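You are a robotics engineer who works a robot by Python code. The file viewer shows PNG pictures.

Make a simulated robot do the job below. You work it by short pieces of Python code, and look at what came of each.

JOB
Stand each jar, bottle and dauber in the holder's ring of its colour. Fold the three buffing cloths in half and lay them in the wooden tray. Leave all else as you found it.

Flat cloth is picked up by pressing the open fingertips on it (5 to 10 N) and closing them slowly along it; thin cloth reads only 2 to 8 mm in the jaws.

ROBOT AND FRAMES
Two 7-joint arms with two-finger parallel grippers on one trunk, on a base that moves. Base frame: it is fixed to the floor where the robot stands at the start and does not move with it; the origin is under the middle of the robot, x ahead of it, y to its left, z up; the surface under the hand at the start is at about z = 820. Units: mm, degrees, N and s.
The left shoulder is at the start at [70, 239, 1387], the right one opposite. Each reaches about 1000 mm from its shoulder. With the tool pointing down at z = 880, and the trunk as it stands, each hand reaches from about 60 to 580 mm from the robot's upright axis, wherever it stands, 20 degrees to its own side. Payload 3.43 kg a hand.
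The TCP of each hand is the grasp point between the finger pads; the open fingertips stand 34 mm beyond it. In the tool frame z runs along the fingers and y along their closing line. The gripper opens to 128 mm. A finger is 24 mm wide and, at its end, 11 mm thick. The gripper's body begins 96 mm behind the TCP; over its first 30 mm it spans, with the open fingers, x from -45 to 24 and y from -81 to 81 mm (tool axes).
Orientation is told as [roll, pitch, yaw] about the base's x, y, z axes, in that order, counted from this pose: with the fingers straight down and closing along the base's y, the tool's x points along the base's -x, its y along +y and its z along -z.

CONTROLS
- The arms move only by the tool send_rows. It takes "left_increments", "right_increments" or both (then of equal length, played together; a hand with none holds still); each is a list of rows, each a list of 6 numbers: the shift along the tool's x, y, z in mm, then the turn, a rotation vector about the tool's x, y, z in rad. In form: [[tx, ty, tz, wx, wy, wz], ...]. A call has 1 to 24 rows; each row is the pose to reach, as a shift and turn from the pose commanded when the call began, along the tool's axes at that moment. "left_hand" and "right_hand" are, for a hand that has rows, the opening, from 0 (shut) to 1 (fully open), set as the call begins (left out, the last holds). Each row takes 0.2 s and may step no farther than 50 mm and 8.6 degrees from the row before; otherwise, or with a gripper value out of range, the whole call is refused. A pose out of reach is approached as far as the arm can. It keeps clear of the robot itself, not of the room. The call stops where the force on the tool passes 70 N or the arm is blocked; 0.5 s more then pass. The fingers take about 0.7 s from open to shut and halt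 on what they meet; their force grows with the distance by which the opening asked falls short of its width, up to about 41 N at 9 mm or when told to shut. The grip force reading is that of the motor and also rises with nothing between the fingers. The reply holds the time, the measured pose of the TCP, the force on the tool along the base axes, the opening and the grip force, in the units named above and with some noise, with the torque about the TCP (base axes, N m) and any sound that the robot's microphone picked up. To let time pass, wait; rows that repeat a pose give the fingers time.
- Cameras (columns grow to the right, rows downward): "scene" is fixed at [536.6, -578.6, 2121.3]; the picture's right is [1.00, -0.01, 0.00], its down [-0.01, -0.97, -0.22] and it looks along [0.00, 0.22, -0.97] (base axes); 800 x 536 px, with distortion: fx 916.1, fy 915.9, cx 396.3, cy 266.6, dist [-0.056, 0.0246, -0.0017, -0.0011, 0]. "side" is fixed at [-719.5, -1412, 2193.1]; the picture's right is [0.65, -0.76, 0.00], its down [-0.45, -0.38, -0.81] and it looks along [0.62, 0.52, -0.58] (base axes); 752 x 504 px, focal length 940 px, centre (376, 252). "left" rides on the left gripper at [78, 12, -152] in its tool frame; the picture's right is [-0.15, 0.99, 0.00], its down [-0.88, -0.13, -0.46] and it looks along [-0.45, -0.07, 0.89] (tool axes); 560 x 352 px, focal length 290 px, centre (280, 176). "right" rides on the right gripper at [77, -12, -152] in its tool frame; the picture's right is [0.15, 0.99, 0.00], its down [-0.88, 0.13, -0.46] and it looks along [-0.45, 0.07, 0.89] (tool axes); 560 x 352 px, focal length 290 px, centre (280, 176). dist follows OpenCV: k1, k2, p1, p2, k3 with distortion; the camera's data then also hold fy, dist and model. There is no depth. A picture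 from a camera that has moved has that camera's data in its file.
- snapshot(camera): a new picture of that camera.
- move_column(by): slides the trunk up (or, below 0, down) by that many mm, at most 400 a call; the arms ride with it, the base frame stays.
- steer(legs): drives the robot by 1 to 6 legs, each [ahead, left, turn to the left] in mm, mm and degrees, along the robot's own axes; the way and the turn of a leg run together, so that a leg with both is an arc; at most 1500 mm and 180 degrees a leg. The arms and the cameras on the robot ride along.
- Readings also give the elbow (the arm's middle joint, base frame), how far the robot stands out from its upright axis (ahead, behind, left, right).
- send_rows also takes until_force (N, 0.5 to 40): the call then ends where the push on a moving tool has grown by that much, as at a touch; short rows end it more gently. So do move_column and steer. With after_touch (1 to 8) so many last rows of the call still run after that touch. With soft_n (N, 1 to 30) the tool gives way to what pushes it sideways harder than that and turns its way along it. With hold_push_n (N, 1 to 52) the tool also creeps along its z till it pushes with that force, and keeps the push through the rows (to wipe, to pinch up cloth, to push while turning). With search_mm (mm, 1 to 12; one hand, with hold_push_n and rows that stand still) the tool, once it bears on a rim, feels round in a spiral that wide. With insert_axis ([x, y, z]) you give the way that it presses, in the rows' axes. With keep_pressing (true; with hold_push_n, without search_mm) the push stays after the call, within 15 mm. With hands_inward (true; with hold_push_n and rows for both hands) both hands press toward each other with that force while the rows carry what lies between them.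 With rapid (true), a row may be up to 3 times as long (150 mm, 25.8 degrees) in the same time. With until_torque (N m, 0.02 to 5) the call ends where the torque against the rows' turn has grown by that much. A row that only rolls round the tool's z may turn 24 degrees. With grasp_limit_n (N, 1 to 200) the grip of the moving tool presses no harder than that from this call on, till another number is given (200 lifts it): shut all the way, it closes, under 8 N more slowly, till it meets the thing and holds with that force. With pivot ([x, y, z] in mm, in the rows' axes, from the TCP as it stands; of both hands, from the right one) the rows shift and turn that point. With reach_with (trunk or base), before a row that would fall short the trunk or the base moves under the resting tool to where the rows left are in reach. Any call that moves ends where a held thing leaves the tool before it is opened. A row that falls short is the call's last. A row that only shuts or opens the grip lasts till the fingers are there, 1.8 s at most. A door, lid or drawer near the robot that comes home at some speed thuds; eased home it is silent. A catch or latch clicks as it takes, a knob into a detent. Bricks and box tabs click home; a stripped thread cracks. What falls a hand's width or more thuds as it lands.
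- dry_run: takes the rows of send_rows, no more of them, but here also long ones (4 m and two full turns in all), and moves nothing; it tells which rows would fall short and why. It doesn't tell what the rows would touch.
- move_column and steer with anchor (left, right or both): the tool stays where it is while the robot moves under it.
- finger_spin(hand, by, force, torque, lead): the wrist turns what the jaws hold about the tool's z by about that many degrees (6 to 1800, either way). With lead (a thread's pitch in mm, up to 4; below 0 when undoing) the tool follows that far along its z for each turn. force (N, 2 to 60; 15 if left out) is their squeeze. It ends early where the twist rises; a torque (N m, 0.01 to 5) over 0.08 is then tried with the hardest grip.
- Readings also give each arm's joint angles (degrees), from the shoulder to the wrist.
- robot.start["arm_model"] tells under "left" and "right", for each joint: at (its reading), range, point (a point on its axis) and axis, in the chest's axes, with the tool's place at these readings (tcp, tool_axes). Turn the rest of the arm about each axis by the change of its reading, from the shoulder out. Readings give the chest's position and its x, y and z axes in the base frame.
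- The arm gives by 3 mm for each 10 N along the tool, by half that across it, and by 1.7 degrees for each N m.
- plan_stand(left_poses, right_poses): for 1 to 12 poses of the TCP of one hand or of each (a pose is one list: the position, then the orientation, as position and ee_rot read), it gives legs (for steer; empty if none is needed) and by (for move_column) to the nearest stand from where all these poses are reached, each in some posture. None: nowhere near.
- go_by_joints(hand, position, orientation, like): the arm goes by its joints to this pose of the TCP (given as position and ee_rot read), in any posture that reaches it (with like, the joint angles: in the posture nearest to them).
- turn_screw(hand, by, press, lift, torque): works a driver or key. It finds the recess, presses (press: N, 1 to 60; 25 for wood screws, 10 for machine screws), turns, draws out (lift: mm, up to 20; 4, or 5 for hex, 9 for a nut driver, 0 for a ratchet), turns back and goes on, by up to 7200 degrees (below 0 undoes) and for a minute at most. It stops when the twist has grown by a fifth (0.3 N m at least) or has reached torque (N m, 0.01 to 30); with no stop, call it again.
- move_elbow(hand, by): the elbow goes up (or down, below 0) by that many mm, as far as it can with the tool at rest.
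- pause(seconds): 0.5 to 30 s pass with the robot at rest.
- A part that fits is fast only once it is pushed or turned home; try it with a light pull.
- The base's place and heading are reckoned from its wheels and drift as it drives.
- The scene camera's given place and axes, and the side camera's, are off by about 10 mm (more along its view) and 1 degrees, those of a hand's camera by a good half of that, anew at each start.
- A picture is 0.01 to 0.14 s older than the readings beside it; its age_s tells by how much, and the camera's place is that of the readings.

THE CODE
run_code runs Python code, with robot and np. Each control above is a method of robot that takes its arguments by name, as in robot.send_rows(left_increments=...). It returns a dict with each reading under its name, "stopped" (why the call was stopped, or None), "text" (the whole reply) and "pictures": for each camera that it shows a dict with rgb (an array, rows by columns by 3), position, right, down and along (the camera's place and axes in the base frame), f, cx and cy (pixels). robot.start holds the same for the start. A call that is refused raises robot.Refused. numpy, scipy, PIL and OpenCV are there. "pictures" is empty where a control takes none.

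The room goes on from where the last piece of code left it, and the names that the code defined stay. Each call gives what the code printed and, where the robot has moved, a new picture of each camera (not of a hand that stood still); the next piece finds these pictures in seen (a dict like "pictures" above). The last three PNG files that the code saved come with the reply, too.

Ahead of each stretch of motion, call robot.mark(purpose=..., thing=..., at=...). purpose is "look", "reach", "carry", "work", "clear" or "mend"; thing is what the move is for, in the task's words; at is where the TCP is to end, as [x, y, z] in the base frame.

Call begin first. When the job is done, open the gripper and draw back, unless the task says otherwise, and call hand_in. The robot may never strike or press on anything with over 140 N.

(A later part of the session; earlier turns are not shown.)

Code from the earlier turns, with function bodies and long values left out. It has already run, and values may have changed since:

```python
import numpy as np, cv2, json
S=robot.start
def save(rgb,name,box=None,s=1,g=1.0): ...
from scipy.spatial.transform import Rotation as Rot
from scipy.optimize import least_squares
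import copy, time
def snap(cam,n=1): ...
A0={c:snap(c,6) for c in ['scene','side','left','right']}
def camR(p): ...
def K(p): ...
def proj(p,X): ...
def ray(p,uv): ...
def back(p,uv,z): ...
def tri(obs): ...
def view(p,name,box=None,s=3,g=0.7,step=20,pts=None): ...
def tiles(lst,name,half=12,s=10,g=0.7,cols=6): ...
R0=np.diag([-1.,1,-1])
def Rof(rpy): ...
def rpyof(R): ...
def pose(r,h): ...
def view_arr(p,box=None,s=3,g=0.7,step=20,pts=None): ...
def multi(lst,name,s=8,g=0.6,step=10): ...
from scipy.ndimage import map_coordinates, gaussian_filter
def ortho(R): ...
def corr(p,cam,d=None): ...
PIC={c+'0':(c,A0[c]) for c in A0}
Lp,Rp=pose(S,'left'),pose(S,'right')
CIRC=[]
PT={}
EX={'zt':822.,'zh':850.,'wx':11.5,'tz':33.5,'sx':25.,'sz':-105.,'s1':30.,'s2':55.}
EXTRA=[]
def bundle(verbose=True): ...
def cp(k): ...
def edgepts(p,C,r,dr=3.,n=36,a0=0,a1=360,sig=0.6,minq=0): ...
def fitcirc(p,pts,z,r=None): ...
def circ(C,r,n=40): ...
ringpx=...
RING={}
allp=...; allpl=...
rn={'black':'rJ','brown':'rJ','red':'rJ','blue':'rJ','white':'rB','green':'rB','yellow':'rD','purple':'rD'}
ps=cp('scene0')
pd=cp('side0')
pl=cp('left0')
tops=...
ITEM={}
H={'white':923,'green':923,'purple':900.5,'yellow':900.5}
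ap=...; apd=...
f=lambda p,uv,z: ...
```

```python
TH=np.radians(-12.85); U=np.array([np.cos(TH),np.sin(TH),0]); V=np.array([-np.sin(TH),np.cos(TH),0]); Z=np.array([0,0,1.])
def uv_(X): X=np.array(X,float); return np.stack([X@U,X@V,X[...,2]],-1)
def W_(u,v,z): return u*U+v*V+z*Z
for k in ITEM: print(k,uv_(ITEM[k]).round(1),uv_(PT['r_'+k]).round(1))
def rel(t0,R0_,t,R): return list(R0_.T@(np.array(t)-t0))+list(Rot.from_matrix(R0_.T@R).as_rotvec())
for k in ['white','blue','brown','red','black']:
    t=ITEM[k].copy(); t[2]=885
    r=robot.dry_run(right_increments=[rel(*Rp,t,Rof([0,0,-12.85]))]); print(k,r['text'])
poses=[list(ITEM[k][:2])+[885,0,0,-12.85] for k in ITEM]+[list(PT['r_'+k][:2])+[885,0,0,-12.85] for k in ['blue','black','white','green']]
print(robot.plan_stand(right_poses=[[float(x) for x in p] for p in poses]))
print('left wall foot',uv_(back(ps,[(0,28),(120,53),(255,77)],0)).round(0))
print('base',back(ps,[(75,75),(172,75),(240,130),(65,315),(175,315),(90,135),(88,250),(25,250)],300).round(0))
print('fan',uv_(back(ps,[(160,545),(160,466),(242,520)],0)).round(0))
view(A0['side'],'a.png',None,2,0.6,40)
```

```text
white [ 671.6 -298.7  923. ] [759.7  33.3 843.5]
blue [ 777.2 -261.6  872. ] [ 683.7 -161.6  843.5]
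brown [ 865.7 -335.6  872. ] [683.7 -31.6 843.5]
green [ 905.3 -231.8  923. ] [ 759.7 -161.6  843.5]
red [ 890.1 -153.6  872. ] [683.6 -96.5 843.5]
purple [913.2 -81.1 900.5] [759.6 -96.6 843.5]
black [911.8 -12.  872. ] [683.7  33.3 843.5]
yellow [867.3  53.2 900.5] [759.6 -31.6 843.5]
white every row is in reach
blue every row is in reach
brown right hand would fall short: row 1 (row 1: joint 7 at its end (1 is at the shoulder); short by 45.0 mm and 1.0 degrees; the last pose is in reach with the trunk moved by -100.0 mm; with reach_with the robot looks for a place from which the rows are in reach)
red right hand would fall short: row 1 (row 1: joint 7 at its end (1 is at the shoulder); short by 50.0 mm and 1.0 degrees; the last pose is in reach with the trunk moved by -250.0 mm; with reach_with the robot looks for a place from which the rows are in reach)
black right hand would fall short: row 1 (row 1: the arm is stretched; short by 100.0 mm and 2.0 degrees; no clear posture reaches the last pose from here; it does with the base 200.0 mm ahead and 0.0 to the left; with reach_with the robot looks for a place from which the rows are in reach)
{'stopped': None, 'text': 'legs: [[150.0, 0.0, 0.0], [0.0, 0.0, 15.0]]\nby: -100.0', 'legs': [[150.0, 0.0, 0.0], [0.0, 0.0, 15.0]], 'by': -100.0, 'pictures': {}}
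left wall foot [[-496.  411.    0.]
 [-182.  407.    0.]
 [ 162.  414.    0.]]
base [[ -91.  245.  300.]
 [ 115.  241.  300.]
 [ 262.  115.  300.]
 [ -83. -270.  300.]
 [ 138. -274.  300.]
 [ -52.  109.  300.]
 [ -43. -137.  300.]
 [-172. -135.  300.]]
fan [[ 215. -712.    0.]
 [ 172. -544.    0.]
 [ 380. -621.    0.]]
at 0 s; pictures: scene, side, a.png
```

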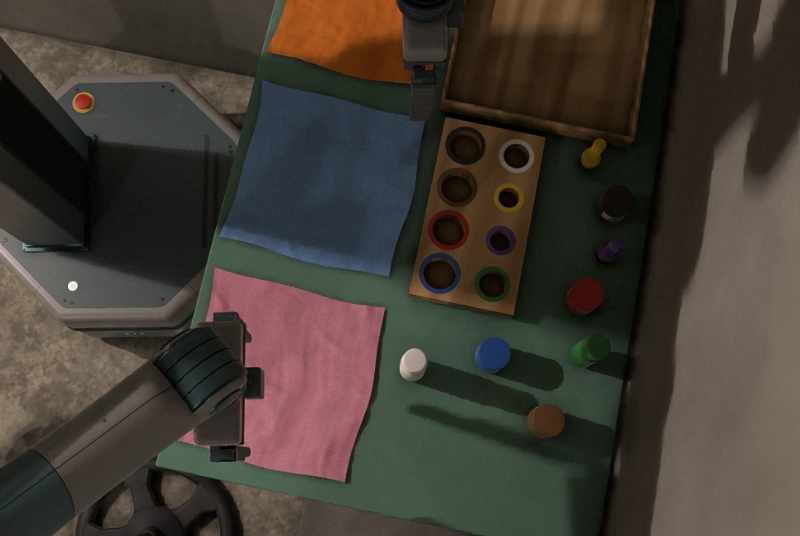

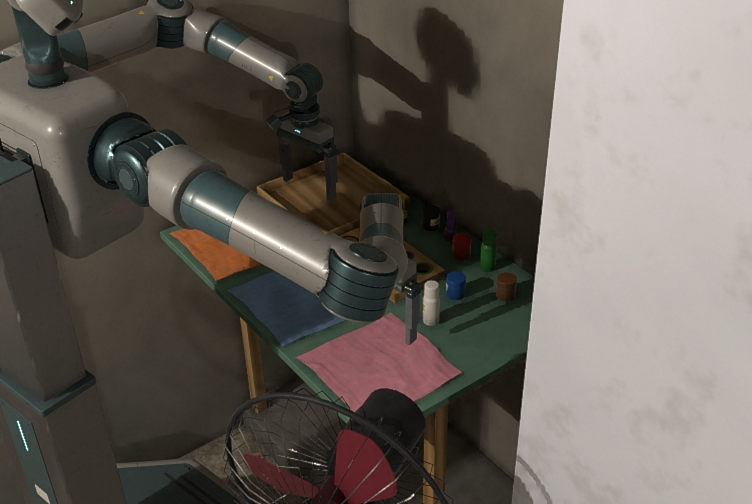

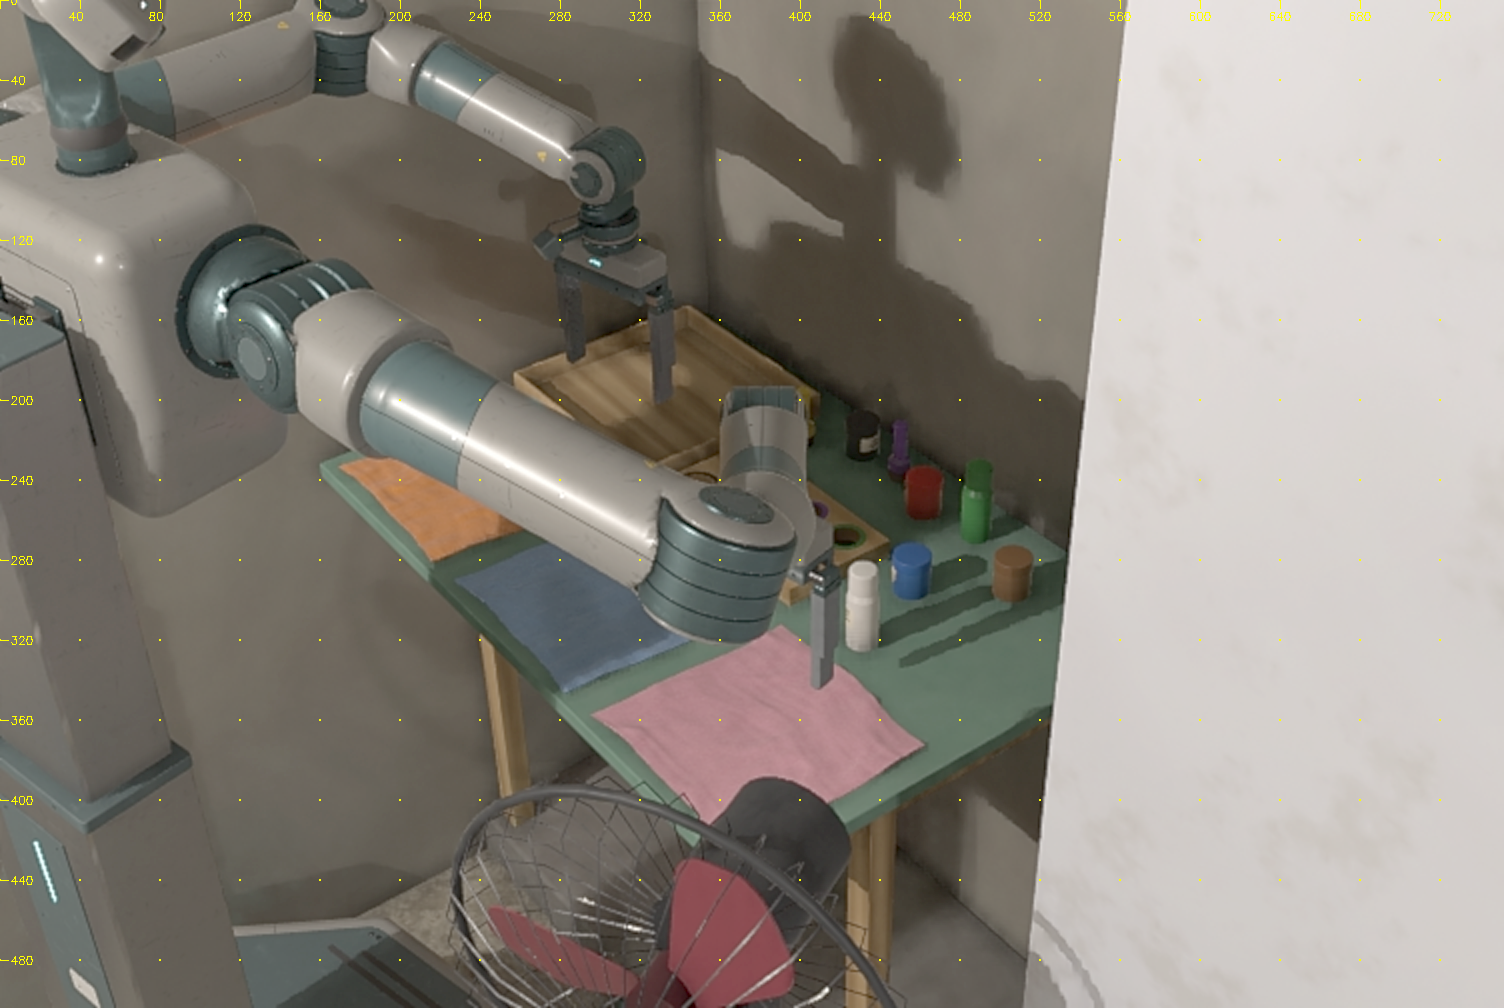

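```python
pr=cp('right0')
for uv in [(128,140),(140,0),(0,235),(60,190),(150,15),(200,35)]:
    print(uv,[uv_(back(pr,uv,z)[0]).round(0).tolist() for z in (0,500)])
print('white wall edge',[uv_(back(pd,uv,z)[0]).round(0).tolist() for uv in [(563,0),(513,500)] for z in (0,500,1000,1500)])
for z in (0,): print('legs',uv_(back(pd,[(258,411),(437,500)],z)).round(0))
for uv in [(246,325),(436,410)]: print([uv_(back(pd,uv,z)[0]).round(0).tolist() for z in (400,500,600,700)])
print('corner',[uv_(back(pd,(353,140),z)[0]).round(0).tolist() for z in (800,850,900,950)])
AM=S['arm_model']
def fk(h,q,full=False):
    m=AM[h]; R=np.eye(3); t=np.zeros(3); pts=[];ax=[]
    for i in range(7):
        p=R@np.array(m['point'][i])+t; a=R@np.array(m['axis'][i]); a=a/np.linalg.norm(a)
        pts.append(p);ax.append(a)
        Ri=Rot.from_rotvec(a*np.radians(q[i]-m['at'][i])).as_matrix()
        R=Ri@R; t=Ri@(t-p)+p
    T=R@np.array(m['tcp'])+t; Rt=R@ortho(np.array(m['tool_axes']).T)
    return (T,Rt,np.array(pts),np.array(ax)) if full else (T,Rt)
for h in AM:
    T,Rt,pts,ax=fk(h,AM[h]['at'],True); print(h,np.linalg.norm(pts[3]-pts[1]),np.linalg.norm(pts[5]-pts[3]),np.linalg.norm(T-pts[5]))
    q=list(AM[h]['at']); q[3]=2; T,Rt,pts,ax=fk(h,q,True); print(np.linalg.norm(pts[5]-pts[1]))
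view(A0['right'],'a.png',(0,0,280,300),4,0.6,20)
```

```text
(128, 140) [[1017.0, -864.0, 0.0], [750.0, -676.0, 500.0]]
(140, 0) [[491.0, -895.0, 0.0], [452.0, -693.0, 500.0]]
(0, 235) [[1747.0, -1385.0, 0.0], [1163.0, -971.0, 500.0]]
(60, 190) [[1372.0, -1119.0, 0.0], [951.0, -820.0, 500.0]]
(150, 15) [[524.0, -856.0, 0.0], [470.0, -671.0, 500.0]]
(200, 35) [[523.0, -679.0, 0.0], [470.0, -571.0, 500.0]]
white wall edge [[3911.0, 2292.0, 0.0], [2932.0, 1421.0, 500.0], [1954.0, 550.0, 1000.0], [976.0, -321.0, 1500.0], [979.0, -331.0, 0.0], [668.0, -604.0, 500.0], [358.0, -878.0, 1000.0], [47.0, -1151.0, 1500.0]]
legs [[ 578.  430.    0.]
 [ 805. -196.    0.]]
[[556.0, 394.0, 400.0], [504.0, 286.0, 500.0], [451.0, 179.0, 600.0], [399.0, 72.0, 700.0]]
[[775.0, -212.0, 400.0], [711.0, -285.0, 500.0], [646.0, -359.0, 600.0], [582.0, -432.0, 700.0]]
corner [[1039.0, 506.0, 800.0], [988.0, 433.0, 850.0], [937.0, 360.0, 900.0], [886.0, 287.0, 950.0]]
left 429.60261870710235 338.2031490095857 236.00434318037455
766.014240986335
right 429.6185284644972 338.14221860039896 236.0068854927754
765.969051302084
at 0 s; pictures: a.png
```

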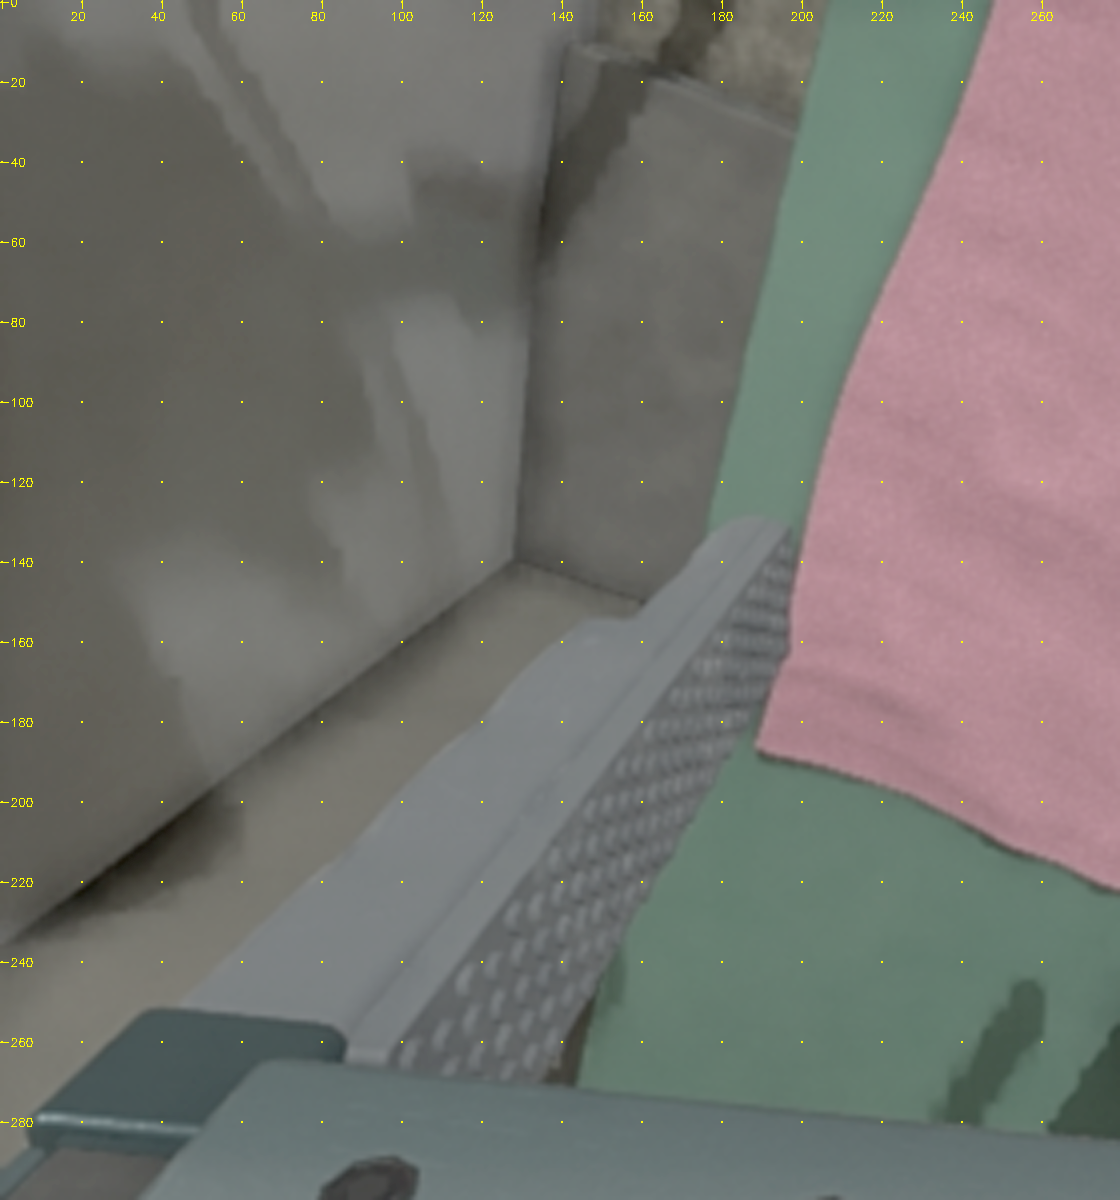

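```python
def Rz(a): return Rot.from_euler('z',a,degrees=True).as_matrix()
RT=Rz(-12.85)
def Rtab(yaw=0,tilt=0):
    # yaw about z in the table frame; tilt>0: fingers point ahead (+u)
    return RT@Rot.from_euler('y',-tilt,degrees=True).as_matrix()@Rz(yaw)@R0
def chest(ub,vb,phi,z=1386.5):
    R=RT@Rz(phi); return W_(ub,vb,z)+R@np.array([4.,-2,0]),R
def rotm(a,th):
    x,y,z=a; Kx=np.array([[0,-z,y],[z,0,-x],[-y,x,0]]); return np.eye(3)+np.sin(th)*Kx+(1-np.cos(th))*Kx@Kx
_M={h:(np.array(AM[h]['point']),np.array(AM[h]['axis'])/np.linalg.norm(AM[h]['axis'],axis=1)[:,None],np.array(AM[h]['at']),np.array(AM[h]['tcp']),ortho(np.array(AM[h]['tool_axes']).T),np.array(AM[h]['range'])) for h in AM}
def fk(h,q,full=False):
    P_,A_,at,tcp,Rt,rg=_M[h]; R=np.eye(3); t=np.zeros(3); pts=np.zeros((7,3));ax=np.zeros((7,3))
    for i in range(7):
        p=R@P_[i]+t; a=R@A_[i]; pts[i]=p; ax[i]=a
        Ri=rotm(a,np.radians(q[i]-at[i])); R=Ri@R; t=Ri@(t-p)+p
    return (R@tcp+t,R@Rt,pts,ax) if full else (R@tcp+t,R@Rt)
def ikstep(h,q,ch,t,R,it=30,lim=True):
    q=np.array(q,float); tc=ch[1].T@(t-ch[0]); Rc=ch[1].T@R; rg=_M[h][5]
    for i in range(it):
        T,Rt,pts,ax=fk(h,q,True); e=np.r_[(tc-T)/300,Rot.from_matrix(Rc@Rt.T).as_rotvec()]
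        if np.linalg.norm(e)<5e-4: break
        J=np.r_[np.cross(ax,T-pts).T/300,ax.T]
        if np.linalg.norm(e)>0.3: e*=0.3/np.linalg.norm(e)
        dq=J.T@np.linalg.solve(J@J.T+1e-3*np.eye(6),e)
        if lim:
            bad=((q<=rg[:,0]+1e-6)&(dq<0))|((q>=rg[:,1]-1e-6)&(dq>0))
            if bad.any(): J[:,bad]=0; dq=J.T@np.linalg.solve(J@J.T+1e-3*np.eye(6),e)
        q=q+np.degrees(dq)
        if lim: q=np.clip(q,rg[:,0],rg[:,1])
    T,Rt,pts,ax=fk(h,q,True)
    return q,np.linalg.norm(tc-T)+300*np.linalg.norm(Rot.from_matrix(Rc@Rt.T).as_rotvec()),pts@ch[1].T+ch[0]
def allik(h,ch,t,R,n=40,seed=0):
    rs=np.random.RandomState(seed); rg=_M[h][5]; out=[]
    for i in range(n):
        q,e,pts=ikstep(h,rs.uniform(rg[:,0]*0.8,rg[:,1]*0.8),ch,t,R,50)
        if e<2: out.append((q,uv_(pts[3])))
    return out
t0=time.time()
for st in [(180,-60,0),(170,-120,13),(150,-150,25)]:
    ch=chest(*st); print('stand',st)
    for nm,t,R in [('orange',W_(490,345,855),Rtab(90)),('orange c',W_(590,248,855),Rtab(0)),('tray',W_(720,340,855),Rtab(90,30)),('tray far',W_(850,340,960),Rtab(90,30)),('pink',W_(490,-241,855),Rtab(90))]:
        o=allik('left',ch,t,R,30); o.sort(key=lambda a:a[1][2])
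        print(' ',nm,[tuple(int(x) for x in a[1]) for a in o][::2])
print(time.time()-t0)
```

```text
stand (180, -60, 0)
  orange [(175, 292, 978), (346, 57, 986), (362, 46, 994), (365, 45, 995), (375, 39, 1000), (162, 405, 1030), (184, 489, 1095), (196, 510, 1116), (614, 50, 1201), (638, 77, 1235), (673, 178, 1321)]
  orange c [(324, 72, 977), (278, 321, 981), (334, 52, 985), (281, 340, 989), (348, 31, 996), (349, 29, 996), (346, 482, 1096), (489, 517, 1269), (653, 39, 1349), (654, 42, 1352)]
  tray [(299, 224, 962), (338, 149, 967), (270, 351, 992), (419, 59, 1011), (434, 48, 1022), (445, 41, 1030), (293, 477, 1079), (320, 515, 1126), (651, 81, 1271), (501, 522, 1325), (513, 515, 1334)]
  tray far [(446, 244, 1010), (460, 207, 1013), (416, 414, 1067), (531, 81, 1077), (535, 77, 1082), (537, 75, 1085), (557, 54, 1114), (570, 44, 1136), (433, 498, 1163), (658, 59, 1339), (674, 147, 1436)]
  pink [(349, 49, 989), (401, 72, 999), (261, -8, 1000), (260, -9, 1001), (260, -9, 1001), (260, -9, 1001), (259, -9, 1001), (434, 82, 1011), (516, 94, 1060), (623, 34, 1234), (624, -9, 1297)]
stand (170, -120, 13)
  orange [(170, 297, 991), (163, 328, 1005), (368, 39, 1009), (375, 36, 1013), (386, 30, 1020), (386, 30, 1021), (158, 367, 1029), (159, 410, 1062), (166, 444, 1094), (209, 508, 1184), (608, 132, 1326), (609, 177, 1359)]
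  orange c [(321, 71, 983), (268, 267, 988), (344, 34, 999), (350, 25, 1004), (358, 14, 1011), (274, 352, 1030), (296, 416, 1087), (391, 476, 1241), (451, 458, 1317)]
  tray [(318, 173, 981), (271, 299, 1001), (269, 309, 1005), (408, 64, 1026), (420, 55, 1035), (431, 48, 1045), (438, 43, 1051), (290, 454, 1125), (596, 81, 1277), (605, 112, 1309), (452, 461, 1337)]
  tray far [(430, 235, 1051), (422, 258, 1053), (403, 343, 1085), (500, 102, 1098), (502, 99, 1100), (510, 90, 1110), (523, 75, 1130), (533, 66, 1146), (404, 424, 1165), (610, 93, 1361), (510, 407, 1410), (611, 152, 1419)]
  pink [(308, 25, 989), (221, -56, 1001), (220, -57, 1001), (220, -57, 1001), (219, -57, 1001), (220, -57, 1001), (370, 63, 1005), (512, 95, 1111), (585, 26, 1274), (585, 26, 1274)]
stand (150, -150, 25)
  orange [(165, 297, 1010), (333, 53, 1021), (337, 50, 1024), (340, 48, 1026), (344, 45, 1029), (345, 45, 1029), (347, 44, 1031), (348, 43, 1032), (154, 381, 1067), (176, 453, 1155), (337, 461, 1369), (535, 163, 1372), (535, 163, 1372)]
  orange c [(276, 163, 995), (326, 48, 1018), (259, 278, 1026), (337, 32, 1026), (338, 30, 1028), (339, 29, 1028), (266, 346, 1072), (337, 426, 1228), (370, 422, 1279), (444, 368, 1371)]
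  tray [(297, 200, 1013), (324, 151, 1017), (269, 286, 1034), (361, 102, 1037), (379, 85, 1051), (394, 73, 1064), (398, 70, 1068), (274, 394, 1122), (533, 135, 1320), (412, 398, 1333)]
  tray far [(412, 240, 1115), (439, 176, 1120), (401, 278, 1127), (397, 295, 1135), (396, 306, 1142), (467, 130, 1148), (471, 125, 1153), (476, 118, 1161), (481, 112, 1169), (395, 353, 1191), (449, 359, 1348), (458, 349, 1362), (468, 335, 1376)]
  pink [(246, -25, 997), (212, -68, 1003), (212, -68, 1003), (212, -69, 1003), (212, -69, 1003), (320, 41, 1015), (507, 69, 1224), (508, 69, 1224)]
2.4939217567443848
at 0 s; pictures: none, as the robot has not moved
```

```python
for sp in [260,240,225,215,205,195,180]:
    r=robot.dry_run(left_increments=[rel(*Lp,np.array([560,-50+sp/2,1000.]),Rof([0,0,90]))],right_increments=[rel(*Rp,np.array([560,-50-sp/2,1000.]),Rof([0,0,-90]))])
    print(sp,r['text'])
print('slab',uv_(back(ps,[(305,503),(297,535)],0)).round(0),uv_(back(pd,[(250,412),(305,383)],0)).round(0))
t,R=Lp
g=[[x,11,z] for x in (60,80,100,120) for z in (-130,-150,-170,-190)]
view(pd,'a.png',(255,85,345,165),12,0.6,10,proj(pd,t+np.array(g)@R.T))
# tray outline
for nm,p,uvs in [('scene',ps,[(440.5,109.5),(447.5,103),(634,139),(627,133),(460,2),(467,2),(652,2),(646,2)]),('left',pl,[(298.5,124),(304,130),(525,145.5),(512,149)]),('side',pd,[(257,187),(344,153),(409.5,197.5)])]:
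    print(nm,uv_(back(p,uvs,850)).round(0).tolist())
multi([(ps,(425,70,485,130)),(ps,(595,100,655,160))],'b.png',10)
```

```text
260 every row is in reach
240 every row is in reach
225 every row is in reach
215 every row is in reach
205 every row is in reach
195 every row is in reach
180 every row is in reach
slab [[ 510. -556.    0.]
 [ 507. -628.    0.]] [[555. 442.   0.]
 [769. 444.   0.]]
scene [[638.0, 78.0, 850.0], [646.0, 90.0, 850.0], [925.0, 93.0, 850.0], [913.0, 100.0, 850.0], [634.0, 254.0, 850.0], [644.0, 256.0, 850.0], [921.0, 318.0, 850.0], [912.0, 316.0, 850.0]]
left [[635.0, 87.0, 850.0], [643.0, 95.0, 850.0], [636.0, 390.0, 850.0], [642.0, 375.0, 850.0]]
side [[636.0, 386.0, 850.0], [925.0, 389.0, 850.0], [925.0, 92.0, 850.0]]
at 0 s; pictures: scene, side, a.png, b.png
```

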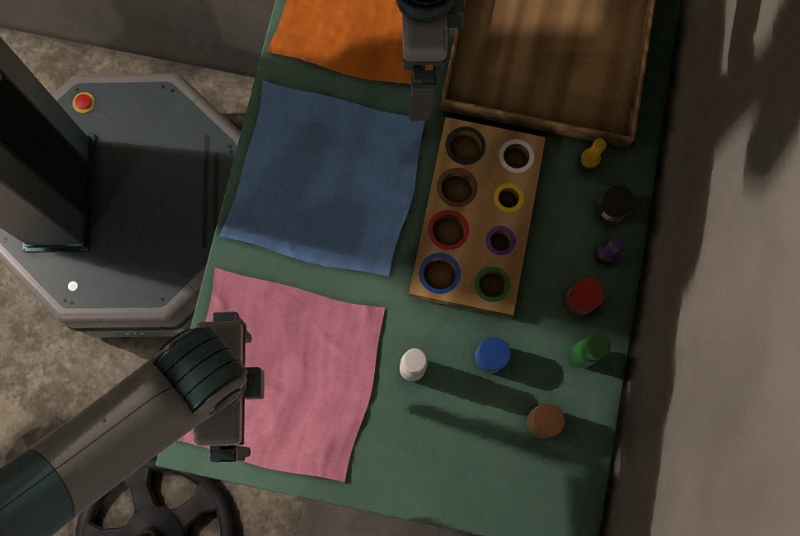

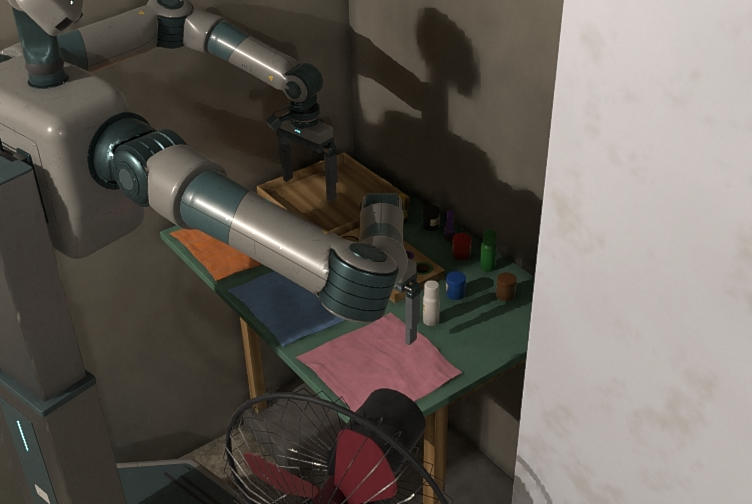

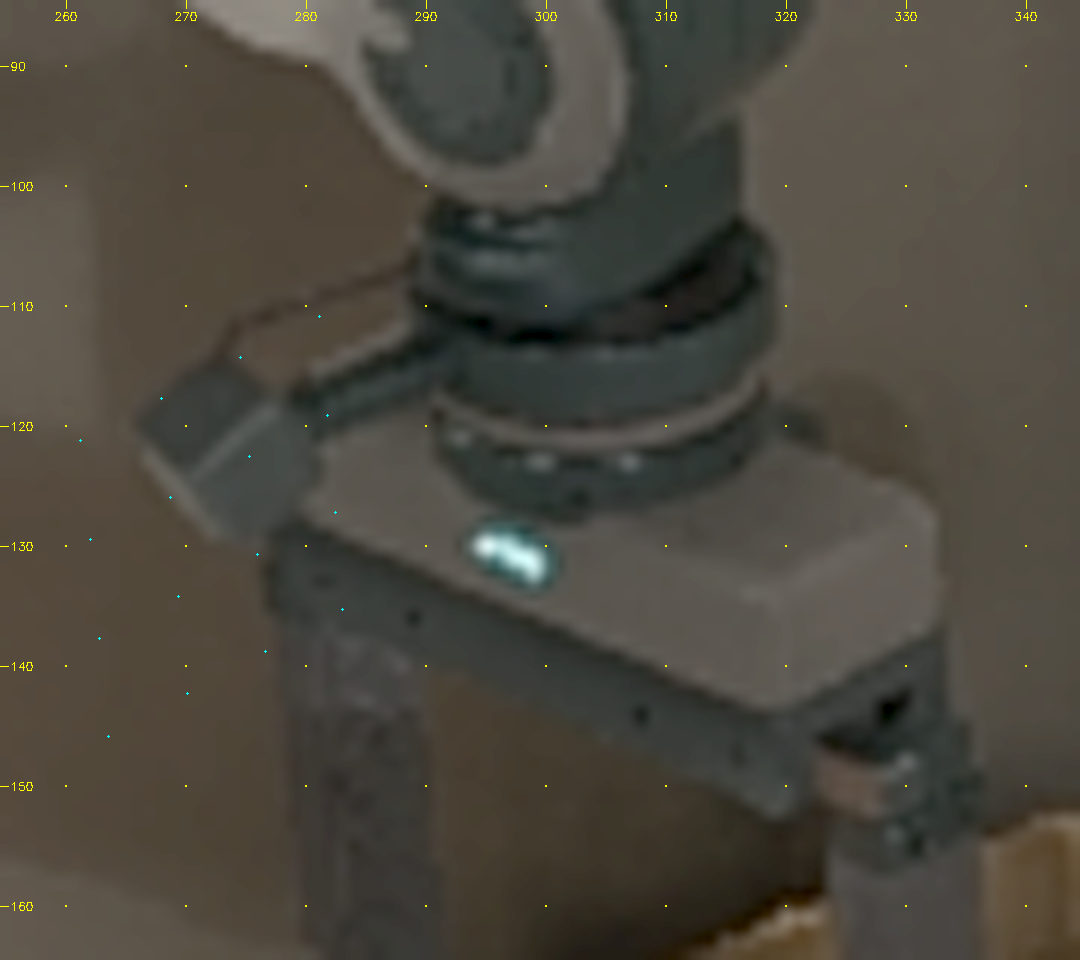

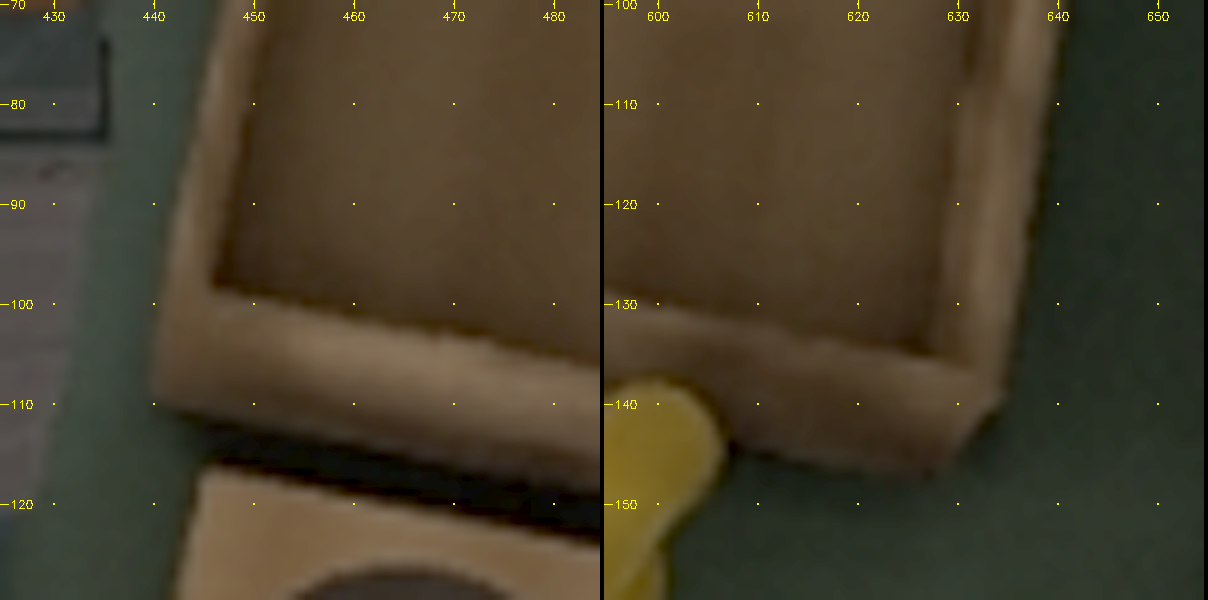

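```python
ST={}
def upd(r,show=True):
    for k,v in r.items():
        if k not in('pictures','text'): ST[k]=v
    if show:
        s=f"t={r.get('t')} stopped={r.get('stopped')}"
        for h in('left','right'):
            if h+'_position' in r:
                s+=f"\n {h}: uvz={uv_(r[h+'_position']).round(1).tolist()} rot={r[h+'_ee_rot']} F={r[h+'_force']} w={r[h+'_grip_width']} gf={r[h+'_grip_force']} q={r[h+'_joint angles']} elbow={uv_(r[h+'_elbow']).round(0).tolist()}"
        s+=f"\n chest={r.get('chest position')}"
        extra=[k for k in r if k not in S]
        for k in extra: s+=f"\n {k}: {r[k]}"
        print(s)
    return r
upd(S,False)
robot.mark(purpose='reach',thing='jars, bottles and daubers (drive up to the table)',at=[517.6,-612.3,1006.7])
r=upd(robot.steer(legs=[[145.0,-125.5,0]])); print(r['text'])
```

```text
t=2.5 stopped=None
 left: uvz=[772.6, -29.5, 1054.6] rot=[0.1, 0.1, 0.2] F=[0.6, 0.4, -0.6] w=128.0 gf=0.0 q=[91.2, 4.1, -106.9, 83.5, -86.9, 73.5, -101.1] elbow=[607.0, 253.0, 1387.0]
 right: uvz=[644.5, -482.8, 1007.2] rot=[0.0, 0.1, 0.2] F=[0.0, -0.3, -0.1] w=128.0 gf=0.1 q=[-4.1, 85.0, -17.7, 126.6, -107.5, 75.7, -140.7] elbow=[418.0, -719.0, 1338.0]
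 chest=[152.7, -131.1, 1386.5]
t: 2.5
left_position: [746.7, -200.6, 1054.6]
left_ee_rot: [0.1, 0.1, 0.2]
left_force: [0.6, 0.4, -0.6]
left_moment: [-0.08, 0.09, 0.01]
left_grip_width: 128.0
left_grip_force: 0.0
left_joint angles: [91.2, 4.1, -106.9, 83.5, -86.9, 73.5, -101.1]
left_elbow: [648.0, 112.0, 1387.0]
right_position: [521.0, -614.0, 1007.2]
right_ee_rot: [0.0, 0.1, 0.2]
right_force: [0.0, -0.3, -0.1]
right_moment: [0.05, 0.01, 0.01]
right_grip_width: 128.0
right_grip_force: 0.1
right_joint angles: [-4.1, 85.0, -17.7, 126.6, -107.5, 75.7, -140.7]
right_elbow: [248.0, -794.0, 1338.0]
trunk travel left (down, up): [-867.0, 73.0]
robot x, y, heading: [150.0, -129.4, 0.2]
stands out: [640.0, 300.0, 310.0, 740.0]
chest position: [152.7, -131.1, 1386.5]
chest axes: [[1.0, 0.0026, -0.003], [-0.0026, 1.0, 0.0017], [0.003, -0.0017, 1.0]]
at 2 s; pictures: scene, right, left, side
```

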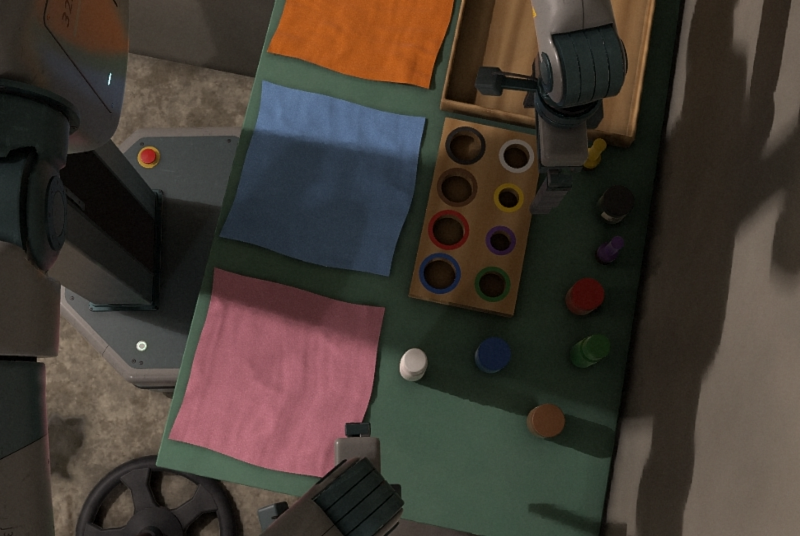

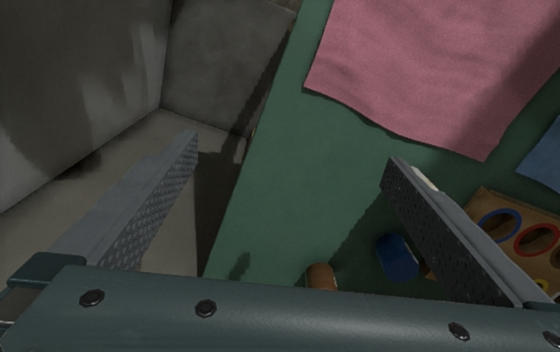

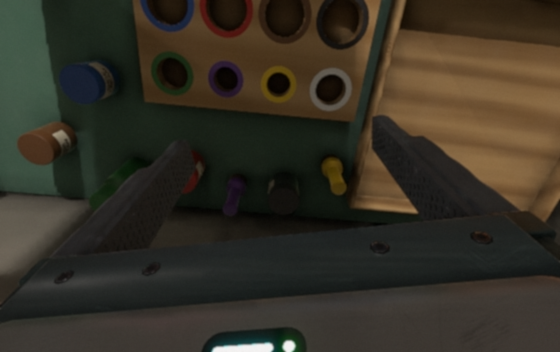

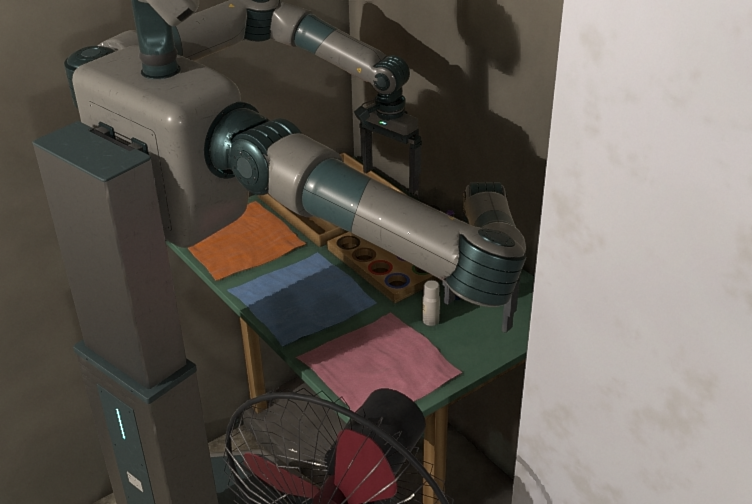

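```python
A1={c:snap(c,6) for c in ['scene','side','left','right']}
for c in A1: PIC[c+'1']=(c,A1[c])
Lp1,Rp1=pose(ST,'left'),pose(ST,'right')
l1,r1=cp('left1'),cp('right1')
RR={'rJ':29.4,'rB':25.9,'rD':21.8}
def ringobs(pic,ks,dr=3.5,minq=2,show=None):
    p=cp(pic); out={}
    for k in ks:
        C=PT['r_'+k].copy(); r=EX[rn[k]]; C0=C.copy()
        try:
            for it in range(2):
                pts=edgepts(p,C,r,dr if it==0 else 2.5,minq=minq)
                Hh,Ww=p['rgb'].shape[:2]
                pts=pts[(pts[:,0]>3)&(pts[:,1]>3)&(pts[:,0]<Ww-4)&(pts[:,1]<Hh-4)]
                x,e=fitcirc(p,pts,C[2],r); C[:2]=x[:2]
            good=np.abs(e)<0.8
            print(pic,k,'d(uv)',uv_(C-C0)[:2].round(1),'n',good.sum(),'med',np.median(np.abs(e)).round(2))
            out[k]=pts[good]
        except Exception as ex: print(k,'fail',ex)
    if show: view(p,show,None,2.6,0.55,0,np.concatenate(list(out.values())))
    return out
oL=ringobs('left1',list(rn),show='a.png'); oR=ringobs('right1',['blue','red'],show='b.png')
tiles([(k,r1,proj(r1,PT[k])[0]) for k in ['PB','PC','BB','H1']]+[(k,l1,proj(l1,PT[k])[0]) for k in ['H3','H4']],'c.png',g=0.5)
```

```text
left1 black d(uv) [ 2.9 -2.1] n 25 med 0.09
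left1 brown d(uv) [ 3.2 -2.2] n 22 med 0.08
left1 red d(uv) [ 3.1 -2.5] n 20 med 0.06
left1 blue d(uv) [ 3.1 -2.4] n 17 med 0.09
left1 white d(uv) [ 3.2 -2.2] n 36 med 0.24
left1 green d(uv) [ 3.5 -2.1] n 25 med 0.51
left1 yellow d(uv) [ 3.2 -2.3] n 36 med 0.12
left1 purple d(uv) [ 3.4 -2.3] n 36 med 0.41
right1 blue d(uv) [ 3.8 -2.4] n 26 med 0.12
right1 red d(uv) [ 1.1 -0.8] n 14 med 0.59
at 2 s; pictures: a.png, b.png, c.png
```

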